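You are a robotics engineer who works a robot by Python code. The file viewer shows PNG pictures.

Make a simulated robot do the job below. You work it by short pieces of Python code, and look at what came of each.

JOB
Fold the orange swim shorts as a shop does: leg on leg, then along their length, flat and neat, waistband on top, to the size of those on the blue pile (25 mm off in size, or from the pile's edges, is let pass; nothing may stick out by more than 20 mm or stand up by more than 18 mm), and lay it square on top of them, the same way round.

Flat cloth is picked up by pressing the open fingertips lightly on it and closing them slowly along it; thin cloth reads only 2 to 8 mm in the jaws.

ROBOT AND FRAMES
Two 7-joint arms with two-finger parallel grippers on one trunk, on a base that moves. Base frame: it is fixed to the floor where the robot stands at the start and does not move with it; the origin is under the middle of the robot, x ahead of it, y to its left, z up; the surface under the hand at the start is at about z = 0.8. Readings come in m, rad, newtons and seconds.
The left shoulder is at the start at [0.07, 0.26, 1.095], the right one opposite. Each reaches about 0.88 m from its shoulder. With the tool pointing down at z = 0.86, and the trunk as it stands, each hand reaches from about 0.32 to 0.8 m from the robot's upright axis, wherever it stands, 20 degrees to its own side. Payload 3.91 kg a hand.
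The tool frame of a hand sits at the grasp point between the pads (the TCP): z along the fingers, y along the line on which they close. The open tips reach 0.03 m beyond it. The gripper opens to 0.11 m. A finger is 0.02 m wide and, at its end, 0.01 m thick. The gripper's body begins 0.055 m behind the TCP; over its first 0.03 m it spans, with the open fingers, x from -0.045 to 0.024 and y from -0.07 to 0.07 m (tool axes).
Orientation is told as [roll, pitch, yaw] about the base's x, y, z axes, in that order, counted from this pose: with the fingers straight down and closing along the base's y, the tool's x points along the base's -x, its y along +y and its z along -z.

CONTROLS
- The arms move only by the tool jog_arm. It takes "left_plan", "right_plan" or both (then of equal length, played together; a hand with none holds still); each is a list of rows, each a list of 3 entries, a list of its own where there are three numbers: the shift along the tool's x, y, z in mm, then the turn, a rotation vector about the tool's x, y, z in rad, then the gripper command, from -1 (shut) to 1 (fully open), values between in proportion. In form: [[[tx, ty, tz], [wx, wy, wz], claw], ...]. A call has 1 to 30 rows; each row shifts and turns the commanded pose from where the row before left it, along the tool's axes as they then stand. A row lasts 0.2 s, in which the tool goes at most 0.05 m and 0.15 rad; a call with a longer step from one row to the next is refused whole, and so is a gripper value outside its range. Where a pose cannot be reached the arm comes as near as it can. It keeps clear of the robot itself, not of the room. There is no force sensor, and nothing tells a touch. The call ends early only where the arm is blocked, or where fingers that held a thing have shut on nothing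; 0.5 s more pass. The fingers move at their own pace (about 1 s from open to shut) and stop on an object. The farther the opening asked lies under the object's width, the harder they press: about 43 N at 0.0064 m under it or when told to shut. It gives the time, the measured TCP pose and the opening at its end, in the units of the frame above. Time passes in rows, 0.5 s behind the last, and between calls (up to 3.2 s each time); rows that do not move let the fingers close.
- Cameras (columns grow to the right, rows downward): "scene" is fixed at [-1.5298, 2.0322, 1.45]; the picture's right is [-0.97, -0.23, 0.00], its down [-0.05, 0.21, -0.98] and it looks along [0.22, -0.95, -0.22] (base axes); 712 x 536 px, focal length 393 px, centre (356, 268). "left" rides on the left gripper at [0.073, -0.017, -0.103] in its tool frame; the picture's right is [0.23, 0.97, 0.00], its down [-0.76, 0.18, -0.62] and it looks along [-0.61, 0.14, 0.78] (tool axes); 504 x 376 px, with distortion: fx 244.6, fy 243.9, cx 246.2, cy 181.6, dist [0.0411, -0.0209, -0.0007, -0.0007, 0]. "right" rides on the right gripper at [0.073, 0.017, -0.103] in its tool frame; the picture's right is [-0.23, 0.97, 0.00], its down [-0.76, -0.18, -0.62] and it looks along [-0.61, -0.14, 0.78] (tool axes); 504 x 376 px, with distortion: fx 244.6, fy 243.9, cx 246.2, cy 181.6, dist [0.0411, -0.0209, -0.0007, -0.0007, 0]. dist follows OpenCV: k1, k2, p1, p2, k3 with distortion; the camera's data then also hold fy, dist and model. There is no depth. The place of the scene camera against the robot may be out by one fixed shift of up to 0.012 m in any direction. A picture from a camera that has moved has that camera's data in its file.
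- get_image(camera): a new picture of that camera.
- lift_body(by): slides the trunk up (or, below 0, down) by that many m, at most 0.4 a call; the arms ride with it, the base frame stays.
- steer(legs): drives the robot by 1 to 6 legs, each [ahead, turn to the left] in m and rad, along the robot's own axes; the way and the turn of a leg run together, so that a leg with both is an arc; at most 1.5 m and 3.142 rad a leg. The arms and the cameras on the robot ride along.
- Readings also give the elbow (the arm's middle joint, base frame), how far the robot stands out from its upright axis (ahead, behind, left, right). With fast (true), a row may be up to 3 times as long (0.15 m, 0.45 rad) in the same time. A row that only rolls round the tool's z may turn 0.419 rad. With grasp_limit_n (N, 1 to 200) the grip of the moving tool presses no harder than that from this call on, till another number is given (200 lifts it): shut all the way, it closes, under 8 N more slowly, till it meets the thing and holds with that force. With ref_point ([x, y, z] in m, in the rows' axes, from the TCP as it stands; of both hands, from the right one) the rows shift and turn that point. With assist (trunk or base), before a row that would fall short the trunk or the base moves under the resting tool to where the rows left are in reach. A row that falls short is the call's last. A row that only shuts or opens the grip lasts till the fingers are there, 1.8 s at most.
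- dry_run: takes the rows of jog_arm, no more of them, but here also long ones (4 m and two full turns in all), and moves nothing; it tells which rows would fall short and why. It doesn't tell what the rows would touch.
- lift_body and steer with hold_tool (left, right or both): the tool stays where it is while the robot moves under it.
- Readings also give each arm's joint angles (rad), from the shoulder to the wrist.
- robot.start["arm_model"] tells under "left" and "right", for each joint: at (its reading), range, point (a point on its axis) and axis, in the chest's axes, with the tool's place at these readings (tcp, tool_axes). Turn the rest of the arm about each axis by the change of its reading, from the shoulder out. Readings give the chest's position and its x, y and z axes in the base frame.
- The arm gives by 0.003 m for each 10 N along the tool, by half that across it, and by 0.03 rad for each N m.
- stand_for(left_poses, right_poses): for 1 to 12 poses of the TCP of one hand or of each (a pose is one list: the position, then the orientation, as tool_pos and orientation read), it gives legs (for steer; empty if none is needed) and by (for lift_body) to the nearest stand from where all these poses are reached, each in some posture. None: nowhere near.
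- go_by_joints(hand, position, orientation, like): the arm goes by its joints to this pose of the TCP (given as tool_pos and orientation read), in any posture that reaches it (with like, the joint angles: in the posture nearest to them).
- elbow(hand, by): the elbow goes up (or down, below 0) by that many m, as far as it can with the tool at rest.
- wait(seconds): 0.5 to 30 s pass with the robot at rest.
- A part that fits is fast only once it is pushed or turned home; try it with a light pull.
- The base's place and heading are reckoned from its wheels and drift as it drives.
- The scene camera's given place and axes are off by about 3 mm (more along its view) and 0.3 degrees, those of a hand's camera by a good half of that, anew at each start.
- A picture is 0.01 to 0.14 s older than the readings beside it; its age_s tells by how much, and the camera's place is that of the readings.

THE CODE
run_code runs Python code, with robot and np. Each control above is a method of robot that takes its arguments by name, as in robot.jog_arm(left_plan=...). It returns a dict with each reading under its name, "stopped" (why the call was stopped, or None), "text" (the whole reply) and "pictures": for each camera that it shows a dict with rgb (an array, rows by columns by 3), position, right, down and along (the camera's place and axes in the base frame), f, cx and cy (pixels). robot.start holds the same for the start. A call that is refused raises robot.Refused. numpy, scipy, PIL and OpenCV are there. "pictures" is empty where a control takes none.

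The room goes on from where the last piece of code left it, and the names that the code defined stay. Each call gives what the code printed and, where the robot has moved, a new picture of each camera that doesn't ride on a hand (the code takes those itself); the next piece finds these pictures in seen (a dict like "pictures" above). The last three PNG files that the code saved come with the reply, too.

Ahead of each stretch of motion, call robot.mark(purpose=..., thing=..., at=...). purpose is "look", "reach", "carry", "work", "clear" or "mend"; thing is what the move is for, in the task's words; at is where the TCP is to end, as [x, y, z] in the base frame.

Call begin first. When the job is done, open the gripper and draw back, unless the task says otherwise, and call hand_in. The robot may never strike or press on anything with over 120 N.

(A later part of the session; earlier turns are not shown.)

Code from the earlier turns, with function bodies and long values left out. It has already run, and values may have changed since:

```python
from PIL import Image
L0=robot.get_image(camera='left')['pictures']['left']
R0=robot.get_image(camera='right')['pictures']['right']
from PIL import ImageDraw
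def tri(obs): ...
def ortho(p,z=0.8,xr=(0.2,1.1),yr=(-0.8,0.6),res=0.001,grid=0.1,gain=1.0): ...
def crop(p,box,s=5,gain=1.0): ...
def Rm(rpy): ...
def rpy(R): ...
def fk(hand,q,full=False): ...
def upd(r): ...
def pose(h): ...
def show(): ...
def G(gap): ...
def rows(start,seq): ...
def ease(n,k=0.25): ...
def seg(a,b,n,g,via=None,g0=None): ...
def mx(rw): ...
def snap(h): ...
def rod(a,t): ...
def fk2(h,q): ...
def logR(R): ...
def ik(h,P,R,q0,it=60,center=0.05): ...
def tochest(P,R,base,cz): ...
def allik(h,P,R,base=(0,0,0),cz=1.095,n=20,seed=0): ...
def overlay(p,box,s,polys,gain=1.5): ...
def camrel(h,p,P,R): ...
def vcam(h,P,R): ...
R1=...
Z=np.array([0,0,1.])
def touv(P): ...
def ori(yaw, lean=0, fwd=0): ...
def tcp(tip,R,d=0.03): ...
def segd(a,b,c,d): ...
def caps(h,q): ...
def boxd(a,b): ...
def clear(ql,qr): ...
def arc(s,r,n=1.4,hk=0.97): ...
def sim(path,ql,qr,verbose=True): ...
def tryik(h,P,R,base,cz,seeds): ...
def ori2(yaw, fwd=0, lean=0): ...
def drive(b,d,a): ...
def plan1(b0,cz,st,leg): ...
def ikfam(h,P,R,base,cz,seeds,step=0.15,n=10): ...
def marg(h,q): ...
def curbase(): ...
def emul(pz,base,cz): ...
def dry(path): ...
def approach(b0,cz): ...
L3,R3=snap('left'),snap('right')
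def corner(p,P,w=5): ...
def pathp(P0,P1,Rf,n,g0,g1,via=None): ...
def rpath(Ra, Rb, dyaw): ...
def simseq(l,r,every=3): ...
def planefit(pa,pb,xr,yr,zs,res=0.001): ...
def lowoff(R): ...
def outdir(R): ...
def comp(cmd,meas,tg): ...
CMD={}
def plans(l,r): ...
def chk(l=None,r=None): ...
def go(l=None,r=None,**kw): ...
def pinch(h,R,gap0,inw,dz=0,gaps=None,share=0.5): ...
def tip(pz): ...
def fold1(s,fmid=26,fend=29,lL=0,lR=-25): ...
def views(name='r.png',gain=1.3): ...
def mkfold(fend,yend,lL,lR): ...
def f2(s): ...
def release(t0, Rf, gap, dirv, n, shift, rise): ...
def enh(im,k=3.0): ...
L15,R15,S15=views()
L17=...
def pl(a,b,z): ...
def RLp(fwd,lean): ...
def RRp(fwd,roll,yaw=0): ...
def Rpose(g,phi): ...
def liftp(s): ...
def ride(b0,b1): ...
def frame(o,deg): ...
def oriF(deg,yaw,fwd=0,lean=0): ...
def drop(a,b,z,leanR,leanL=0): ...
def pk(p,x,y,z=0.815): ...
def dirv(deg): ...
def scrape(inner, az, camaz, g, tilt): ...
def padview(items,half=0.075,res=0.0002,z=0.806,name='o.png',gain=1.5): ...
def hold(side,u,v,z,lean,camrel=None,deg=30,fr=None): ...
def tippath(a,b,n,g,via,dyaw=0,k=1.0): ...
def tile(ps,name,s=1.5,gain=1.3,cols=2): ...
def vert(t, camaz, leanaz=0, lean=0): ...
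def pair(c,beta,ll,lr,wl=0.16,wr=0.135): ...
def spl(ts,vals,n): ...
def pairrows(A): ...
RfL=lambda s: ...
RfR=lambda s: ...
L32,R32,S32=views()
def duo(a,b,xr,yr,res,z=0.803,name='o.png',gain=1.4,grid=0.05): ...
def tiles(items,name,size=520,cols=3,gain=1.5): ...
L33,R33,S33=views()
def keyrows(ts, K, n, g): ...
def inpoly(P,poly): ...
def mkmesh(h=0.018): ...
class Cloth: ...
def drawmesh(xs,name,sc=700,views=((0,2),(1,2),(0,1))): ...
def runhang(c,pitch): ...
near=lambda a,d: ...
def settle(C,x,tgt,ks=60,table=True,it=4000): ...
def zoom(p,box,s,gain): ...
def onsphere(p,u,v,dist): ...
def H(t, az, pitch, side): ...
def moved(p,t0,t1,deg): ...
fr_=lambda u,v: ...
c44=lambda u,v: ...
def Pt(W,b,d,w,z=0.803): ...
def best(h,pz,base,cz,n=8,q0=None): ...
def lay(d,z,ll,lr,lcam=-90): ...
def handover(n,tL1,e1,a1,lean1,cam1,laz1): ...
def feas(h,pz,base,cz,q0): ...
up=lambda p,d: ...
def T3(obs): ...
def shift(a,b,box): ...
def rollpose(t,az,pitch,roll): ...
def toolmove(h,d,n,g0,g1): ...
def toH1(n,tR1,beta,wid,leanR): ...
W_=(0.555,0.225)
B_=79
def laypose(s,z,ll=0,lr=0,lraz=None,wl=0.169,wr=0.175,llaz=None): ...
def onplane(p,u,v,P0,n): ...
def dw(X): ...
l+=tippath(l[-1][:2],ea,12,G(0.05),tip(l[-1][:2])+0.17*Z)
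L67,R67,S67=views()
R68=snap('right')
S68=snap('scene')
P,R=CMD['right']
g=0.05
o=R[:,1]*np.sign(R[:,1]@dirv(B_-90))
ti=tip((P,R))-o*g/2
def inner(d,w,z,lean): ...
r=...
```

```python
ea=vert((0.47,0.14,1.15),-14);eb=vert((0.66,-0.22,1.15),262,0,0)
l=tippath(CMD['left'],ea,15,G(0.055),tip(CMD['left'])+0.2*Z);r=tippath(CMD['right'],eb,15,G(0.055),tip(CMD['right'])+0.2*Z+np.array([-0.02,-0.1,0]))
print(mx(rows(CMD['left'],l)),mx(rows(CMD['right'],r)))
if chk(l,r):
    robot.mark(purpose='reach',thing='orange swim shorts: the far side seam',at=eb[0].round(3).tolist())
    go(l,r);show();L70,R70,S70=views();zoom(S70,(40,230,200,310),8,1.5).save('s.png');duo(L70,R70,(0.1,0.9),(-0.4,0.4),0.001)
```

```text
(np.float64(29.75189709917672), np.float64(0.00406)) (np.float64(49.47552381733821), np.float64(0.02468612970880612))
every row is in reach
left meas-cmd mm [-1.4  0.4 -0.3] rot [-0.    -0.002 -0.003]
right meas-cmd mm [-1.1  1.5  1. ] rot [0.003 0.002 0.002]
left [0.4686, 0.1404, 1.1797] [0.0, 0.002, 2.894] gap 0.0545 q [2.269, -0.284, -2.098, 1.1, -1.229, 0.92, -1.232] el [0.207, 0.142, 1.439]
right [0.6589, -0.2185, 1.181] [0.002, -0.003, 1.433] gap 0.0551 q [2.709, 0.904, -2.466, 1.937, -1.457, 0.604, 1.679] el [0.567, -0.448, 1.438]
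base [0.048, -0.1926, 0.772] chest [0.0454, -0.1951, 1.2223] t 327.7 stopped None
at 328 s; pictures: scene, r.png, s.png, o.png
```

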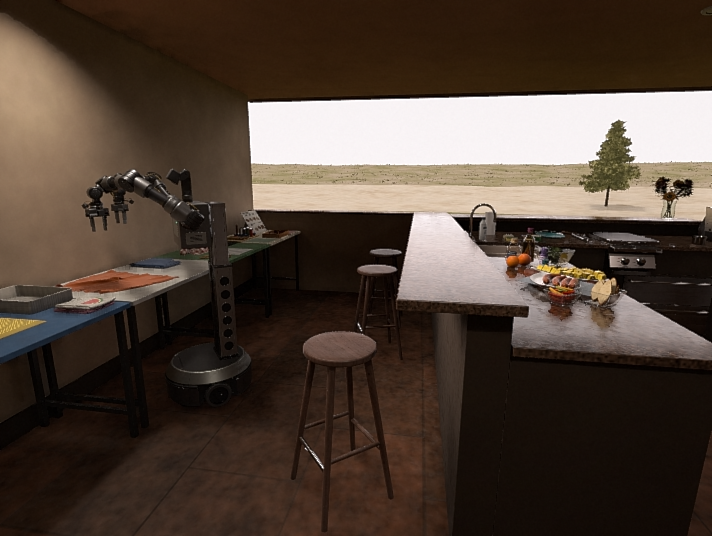

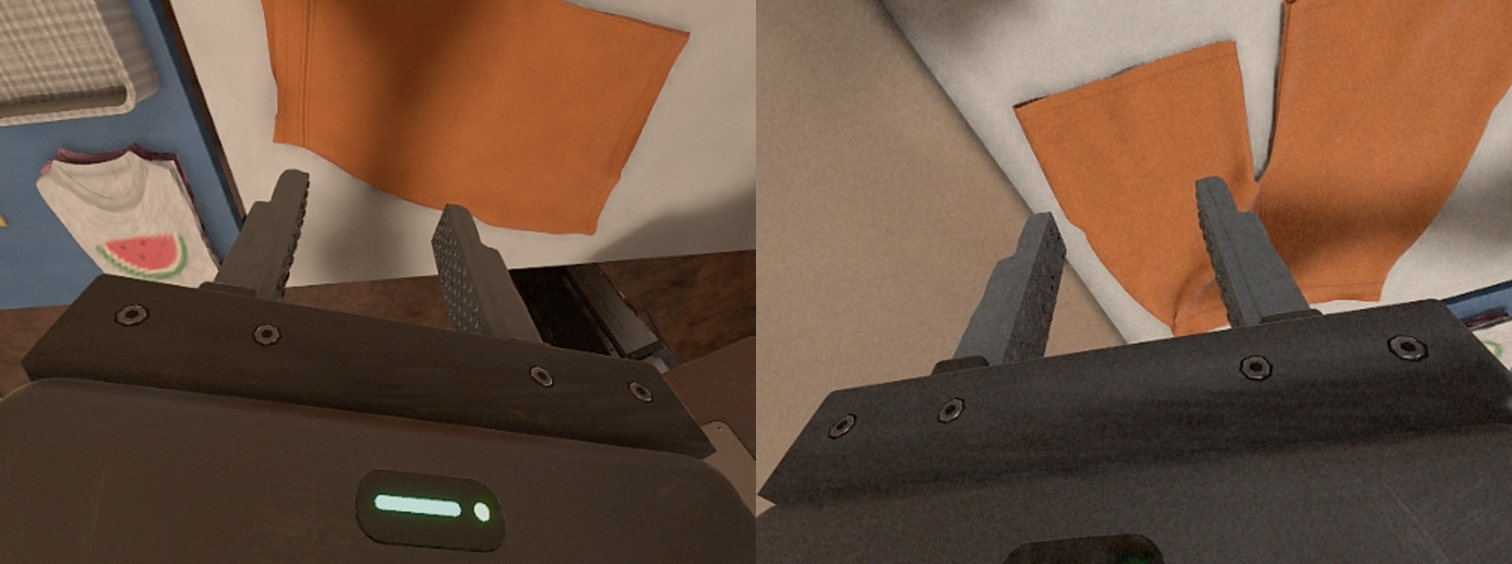

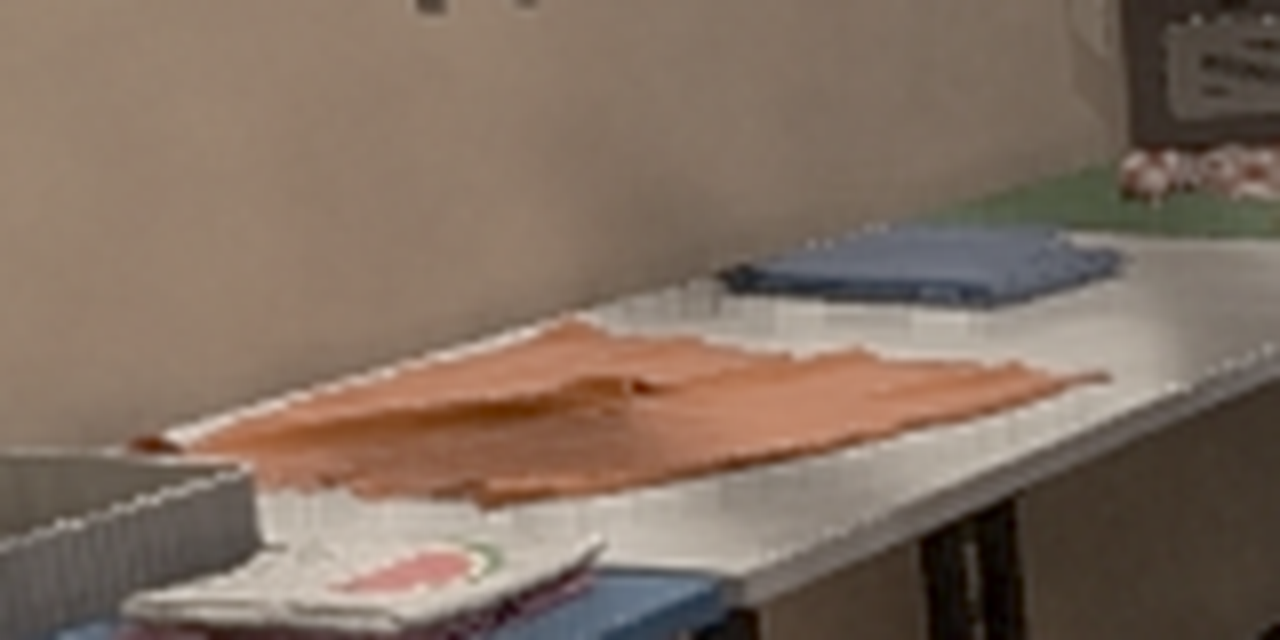

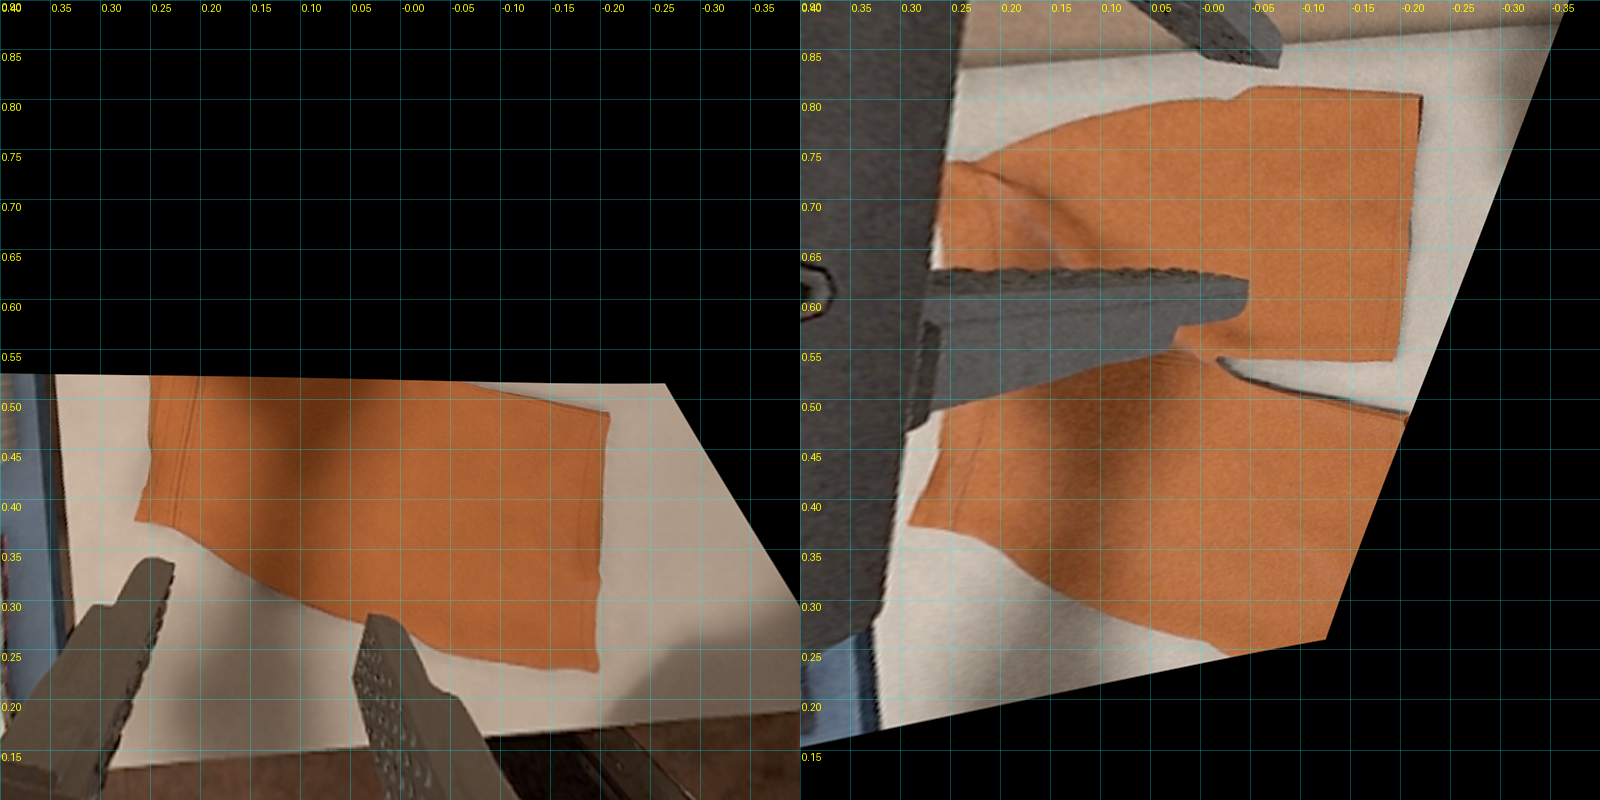

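```python
pics={k:v for k,v in list(globals().items()) if isinstance(v,dict) and 'rgb' in v and 'dist' in v}
ks=[k for k in pics if pics[k]['position'][2]>1.05]
print([(k,pics[k]['position'].round(2).tolist()) for k in ks])
W=Image.new('RGB',(8*200,((len(ks)+7)//8)*150))
for i,k in enumerate(ks):
    im=Image.fromarray(pics[k]['rgb']).resize((200,150));ImageDraw.Draw(im).text((3,3),k,fill=(255,255,0));W.paste(im,((i%8)*200,(i//8)*150))
W.save('a.png')
```

```text
[('L0', [0.48, 0.15, 1.18]), ('R0', [0.29, -0.13, 1.15]), ('p', [0.45, -0.19, 1.27]), ('R1', [0.48, -0.28, 1.2]), ('L2', [0.48, 0.15, 1.3]), ('L3', [0.5, 0.22, 1.3]), ('R3', [0.57, -0.2, 1.32]), ('L8', [0.72, 0.04, 1.1]), ('R8', [0.41, -0.04, 1.14]), ('L9', [0.72, 0.04, 1.1]), ('R9', [0.41, -0.04, 1.14]), ('L12', [0.48, 0.05, 1.14]), ('R12', [0.66, -0.27, 1.12]), ('R15', [0.66, -0.27, 1.12]), ('L16', [0.46, 0.08, 1.12]), ('L17', [0.46, 0.08, 1.12]), ('L21', [0.45, 0.03, 1.11]), ('L22', [0.45, 0.03, 1.26]), ('R22', [0.58, -0.38, 1.19]), ('L23', [0.49, -0.56, 1.25]), ('R23', [0.43, -0.99, 1.19]), ('L24', [0.31, -0.06, 1.36]), ('R24', [0.72, -0.18, 1.3]), ('L26', [0.27, 0.12, 1.22]), ('R26', [0.7, -0.04, 1.22]), ('L29', [0.4, 0.22, 1.25]), ('R29', [0.62, -0.16, 1.25]), ('L', [0.4, 0.22, 1.25]), ('L32', [0.52, 0.16, 1.13]), ('R32', [0.5, -0.25, 1.13]), ('L33', [0.52, 0.17, 1.13]), ('R33', [0.52, -0.48, 1.13]), ('L41', [0.62, 0.09, 1.43]), ('L42', [0.6, 0.07, 1.5]), ('L43', [0.6, 0.07, 1.5]), ('L44', [0.53, -0.06, 1.5]), ('R44', [0.59, -0.47, 1.17]), ('L45', [0.54, 0.03, 1.51]), ('R45', [0.57, -0.33, 1.24]), ('R44m', [0.94, -0.09, 1.17]), ('L46', [0.54, 0.03, 1.51]), ('R46', [0.56, -0.21, 1.19]), ('L47', [0.54, 0.03, 1.51]), ('R47', [0.58, -0.16, 1.18]), ('L48', [0.54, 0.03, 1.51]), ('R48', [0.58, -0.16, 1.18]), ('L49',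 [0.41, 0.0, 1.29]), ('R49', [0.55, -0.31, 1.56]), ('L50', [0.48, -0.21, 1.28]), ('R50', [0.61, -0.32, 1.56]), ('L49m', [0.76, -0.01, 1.32]), ('L51', [0.45, -0.19, 1.27]), ('R51', [0.61, -0.32, 1.56]), ('L52', [0.45, -0.19, 1.27]), ('L53', [0.51, -0.18, 1.29]), ('R53', [0.61, -0.32, 1.56]), ('L54', [0.55, -0.23, 1.29]), ('L55', [0.56, -0.23, 1.29]), ('L56', [0.57, -0.25, 1.28]), ('L57', [0.57, -0.25, 1.28]), ('L58', [0.57, -0.26, 1.29]), ('L59', [0.58, -0.27, 1.29]), ('L60', [0.47, -0.32, 1.58]), ('R60', [0.68, -0.5, 1.55]), ('L61', [0.21, -0.78, 1.58]), ('R61', [0.04, -1.0, 1.55]), ('L62', [0.41, -0.17, 1.59]), ('R62', [0.59, -0.38, 1.55]), ('L63', [0.36, -0.26, 1.42]), ('R63', [0.57, -0.41, 1.4]), ('L64', [0.41, -0.03, 1.25]), ('R64', [0.61, -0.18, 1.22]), ('L65', [0.41, -0.03, 1.25]), ('R65', [0.61, -0.19, 1.22]), ('L70', [0.54, 0.14, 1.28]), ('R70', [0.63, -0.29, 1.28])]
at 328 s; pictures: a.png
```

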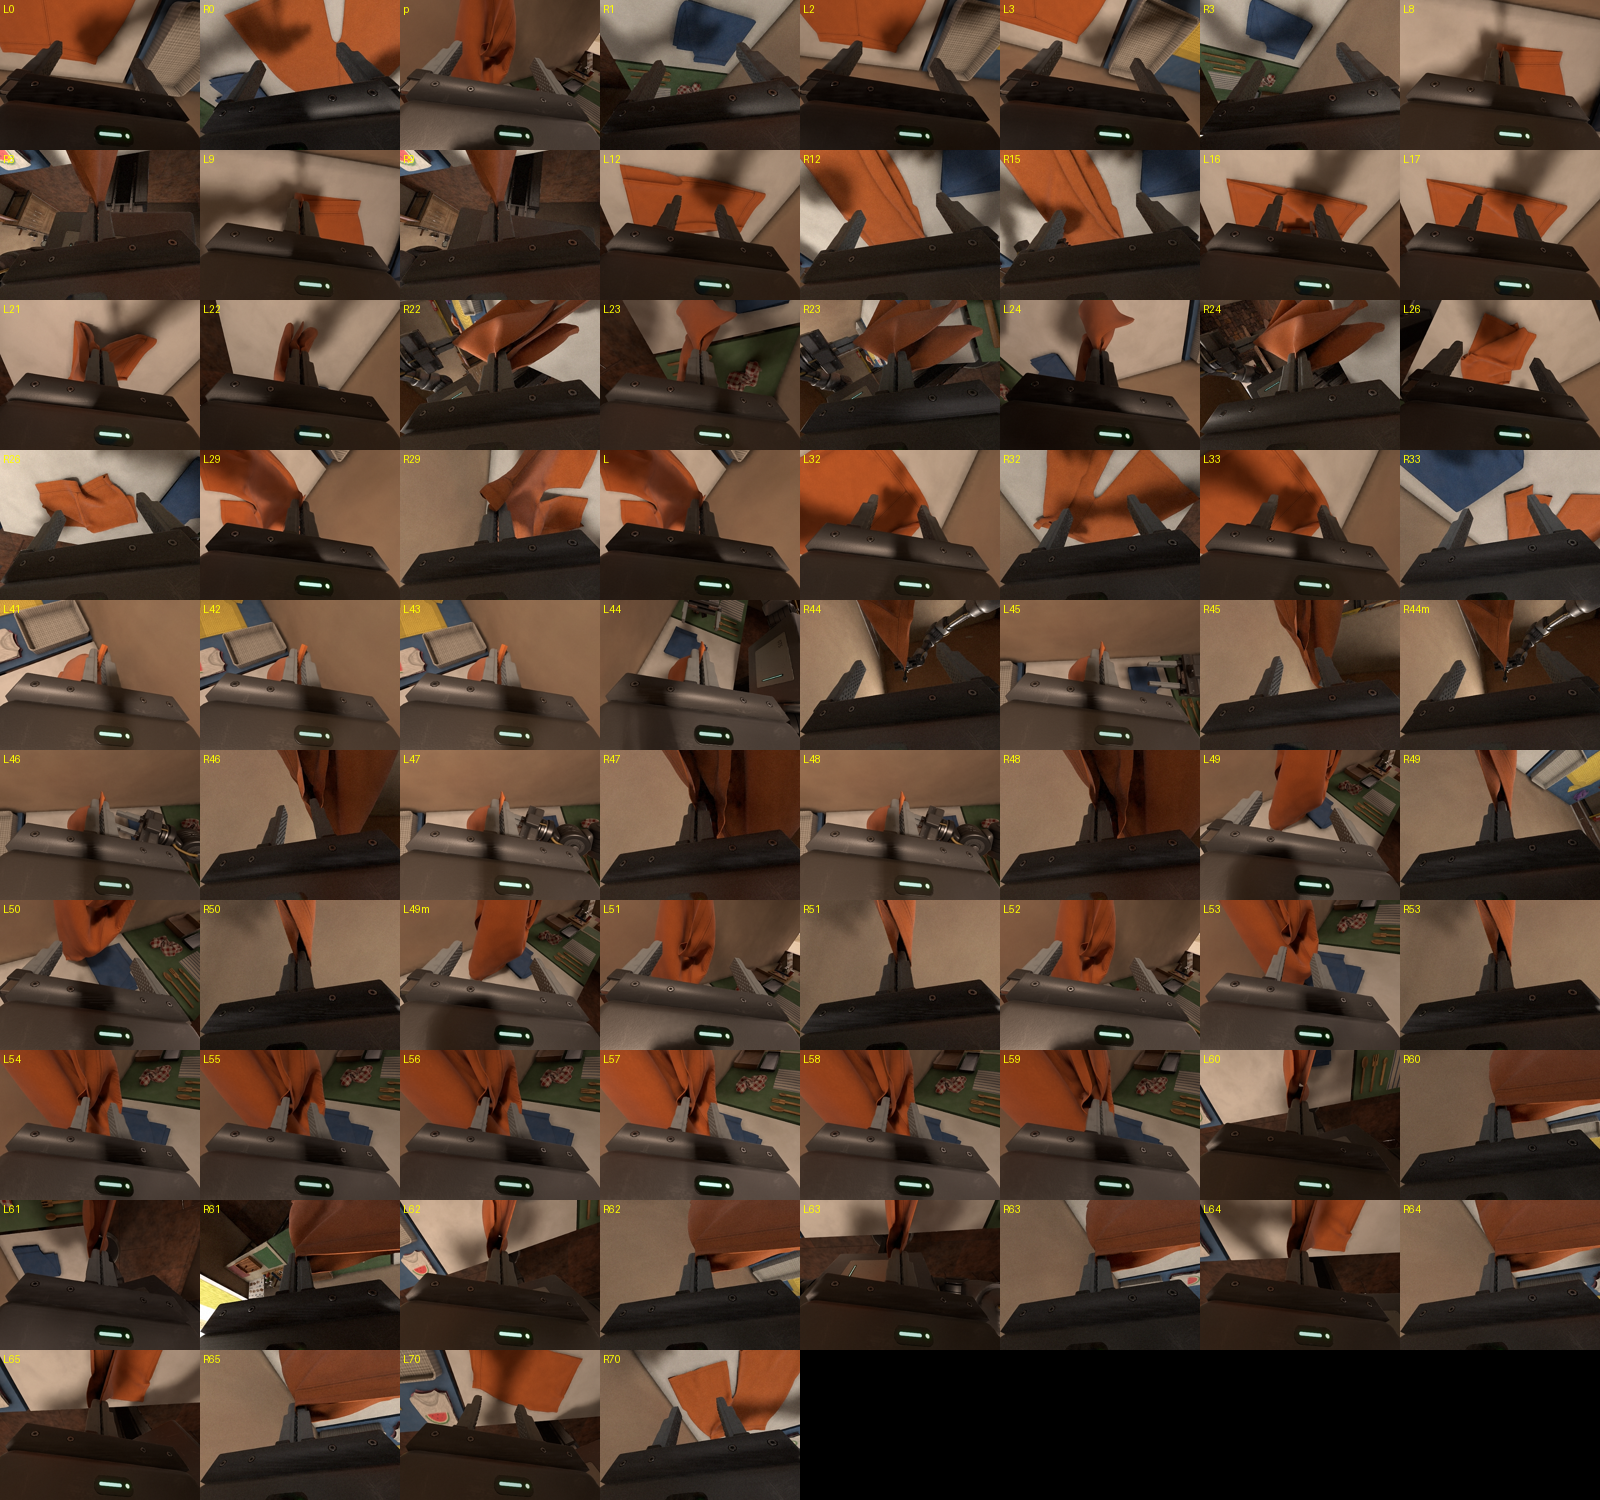

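```python
duo(R0,L0,(0.15,0.9),(-0.42,0.38),0.001)
W=Image.new('RGB',(1500,1100));W.paste(zoom(R70,(160,0,380,140),6,1.4),(0,0));W.save('a.png')
zoom(L70,(300,0,480,170),6,1.5).save('b.png')
```

```text
at 328 s; pictures: o.png, a.png, b.png
```

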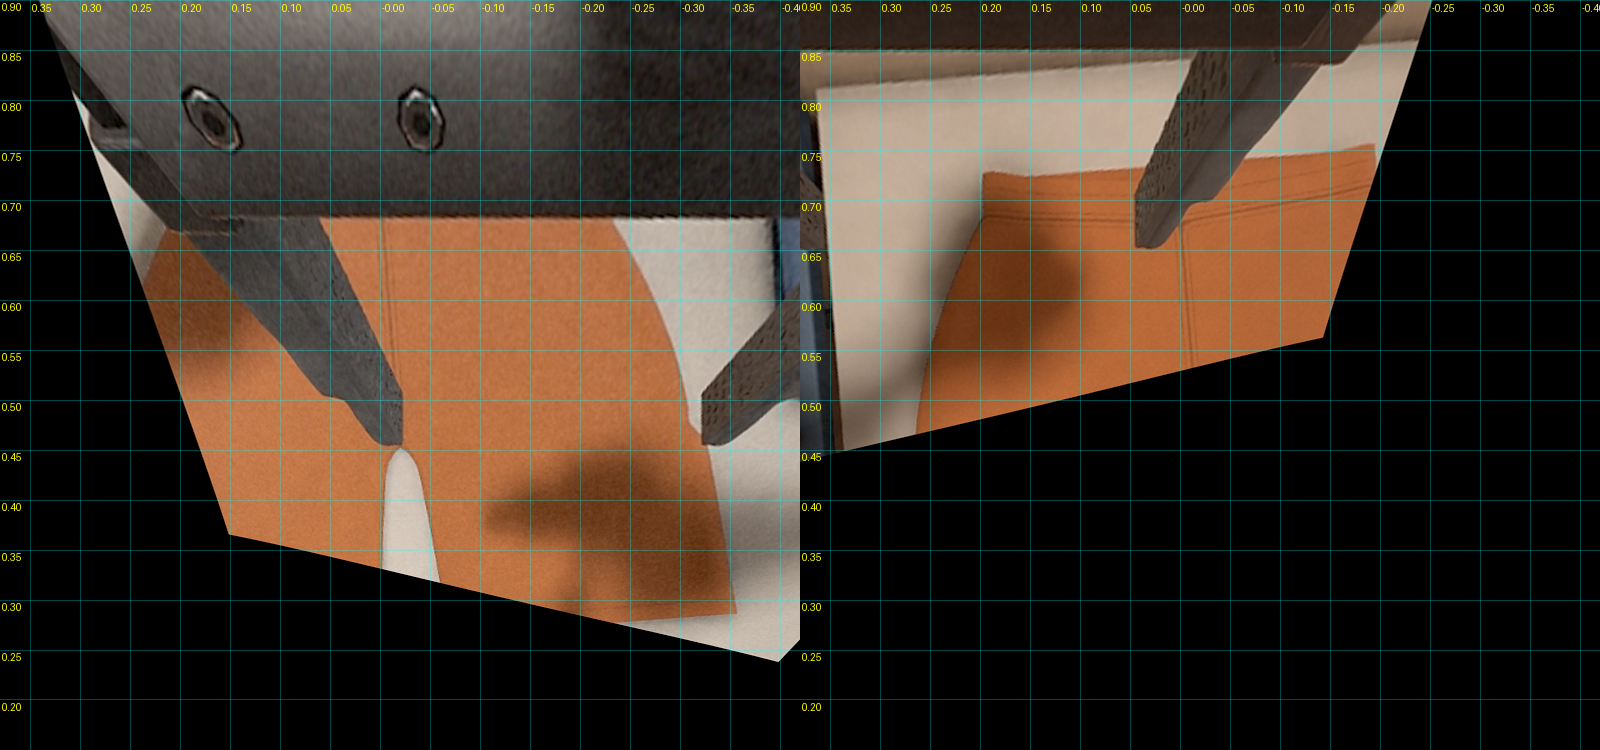

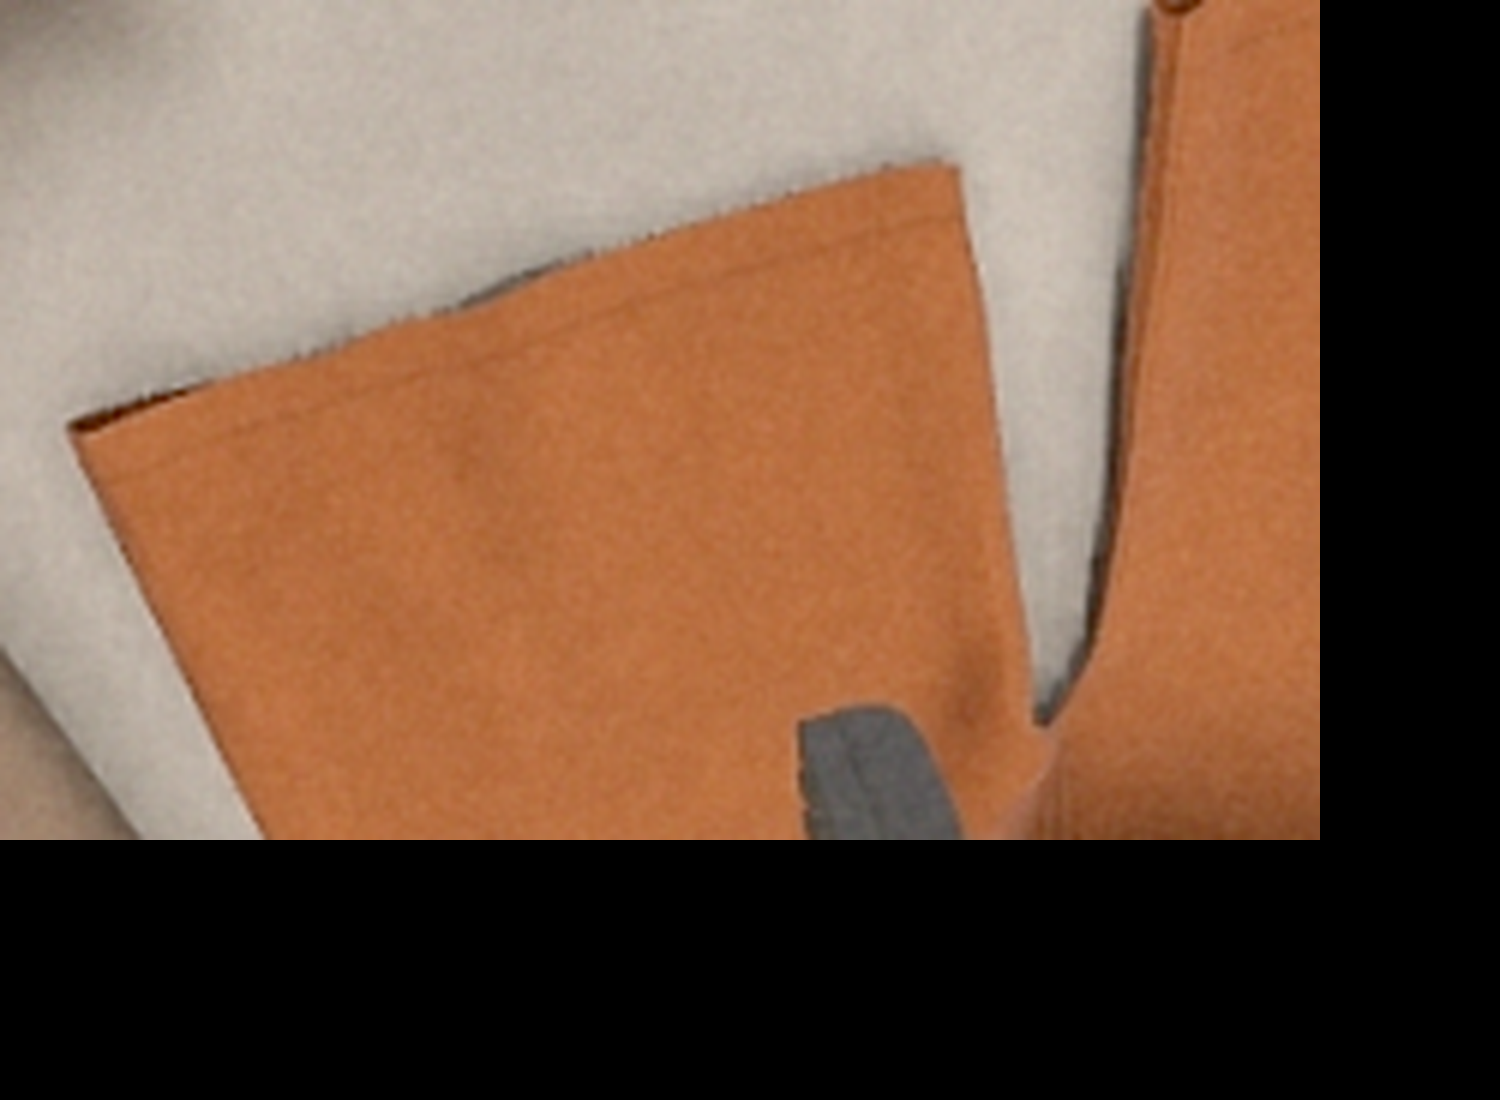

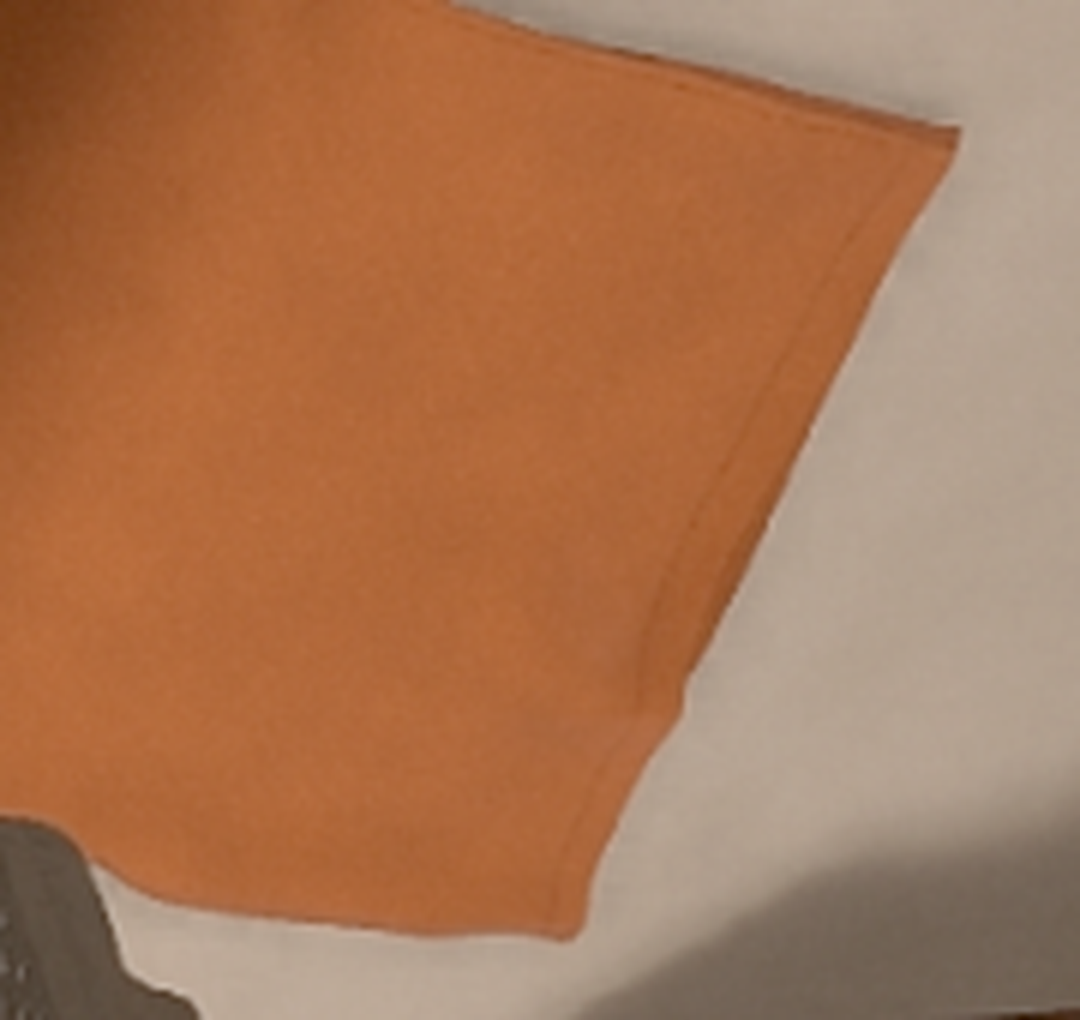

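```python
duo(R32,R33,(0.1,0.9),(-0.45,0.35),0.001,name='a.png');duo(L17,R15,(0.1,0.9),(-0.45,0.35),0.001,name='b.png')
duo(R1,R3,(0.42,0.9),(-0.72,-0.28),0.0006,z=0.828,name='c.png',gain=2.2)
```

```text
at 328 s; pictures: a.png, b.png, c.png
```

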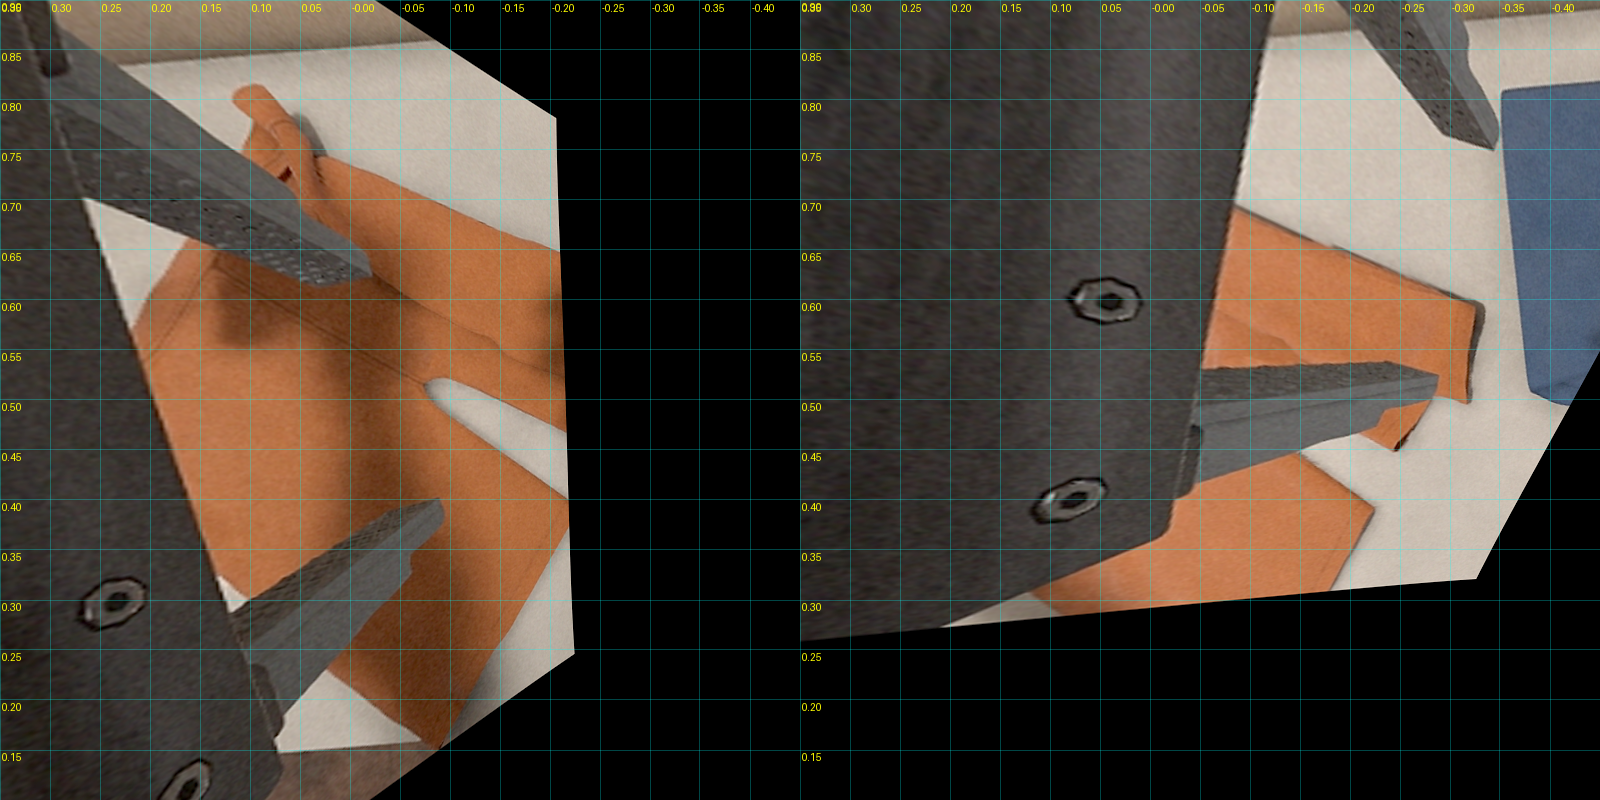

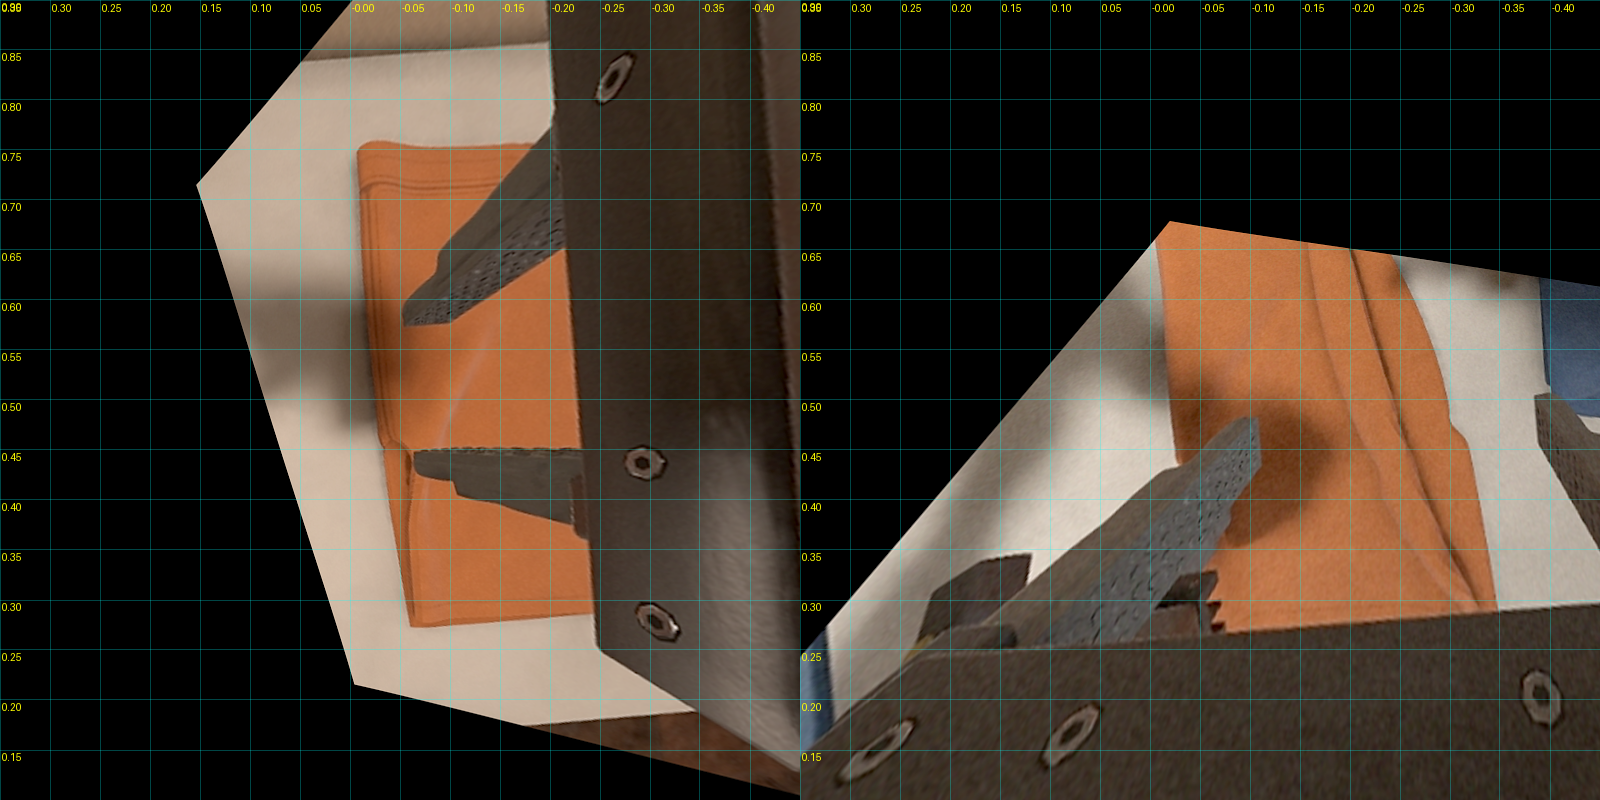

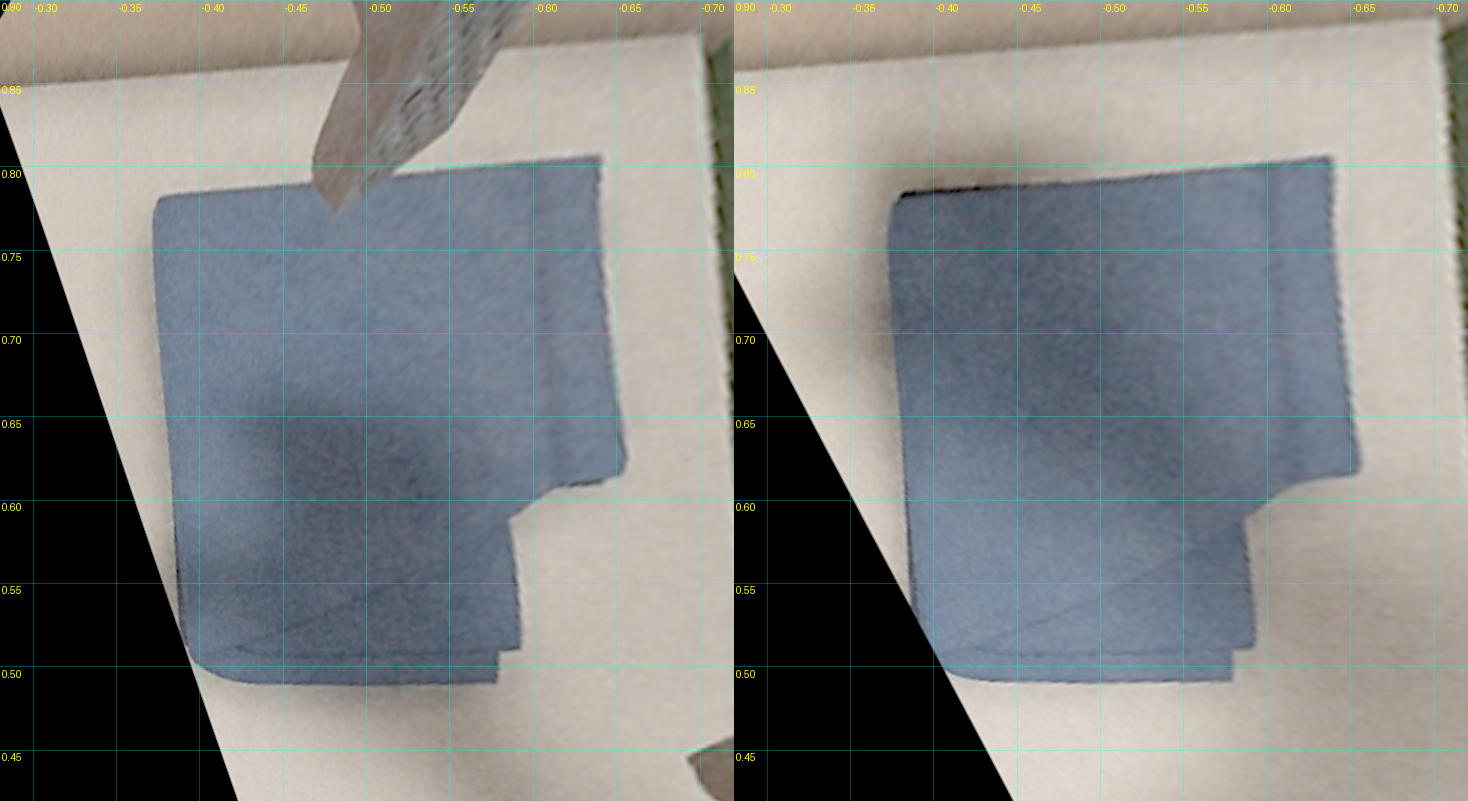

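```python
ks=[k for k in ('L4','R4','L5','R5','L6','R6','L7','R7','L8','R8','L10','R10','L11','R11','L12','R12','L13','R13','L14','R14') if k in pics]
W=Image.new('RGB',(4*400,((len(ks)+3)//4)*300))
for i,k in enumerate(ks):
    im=crop(pics[k],(60,0,440,285),1,1.4).resize((400,300));ImageDraw.Draw(im).text((3,3),k+str(pics[k]['position'].round(3)),fill=(255,255,0));W.paste(im,((i%4)*400,(i//4)*300))
W.save('a.png')
ks=[k for k in ('L18','R18','L19','R19','L20','R20','L21','R21','L22','R22','L27','R27','L28','R28','L30','R30','L31','R31') if k in pics]
W=Image.new('RGB',(4*400,((len(ks)+3)//4)*300))
for i,k in enumerate(ks):
    im=crop(pics[k],(60,0,440,285),1,1.4).resize((400,300));ImageDraw.Draw(im).text((3,3),k+str(pics[k]['position'].round(3)),fill=(255,255,0));W.paste(im,((i%4)*400,(i//4)*300))
W.save('b.png')
```

```text
at 328 s; pictures: a.png, b.png
```

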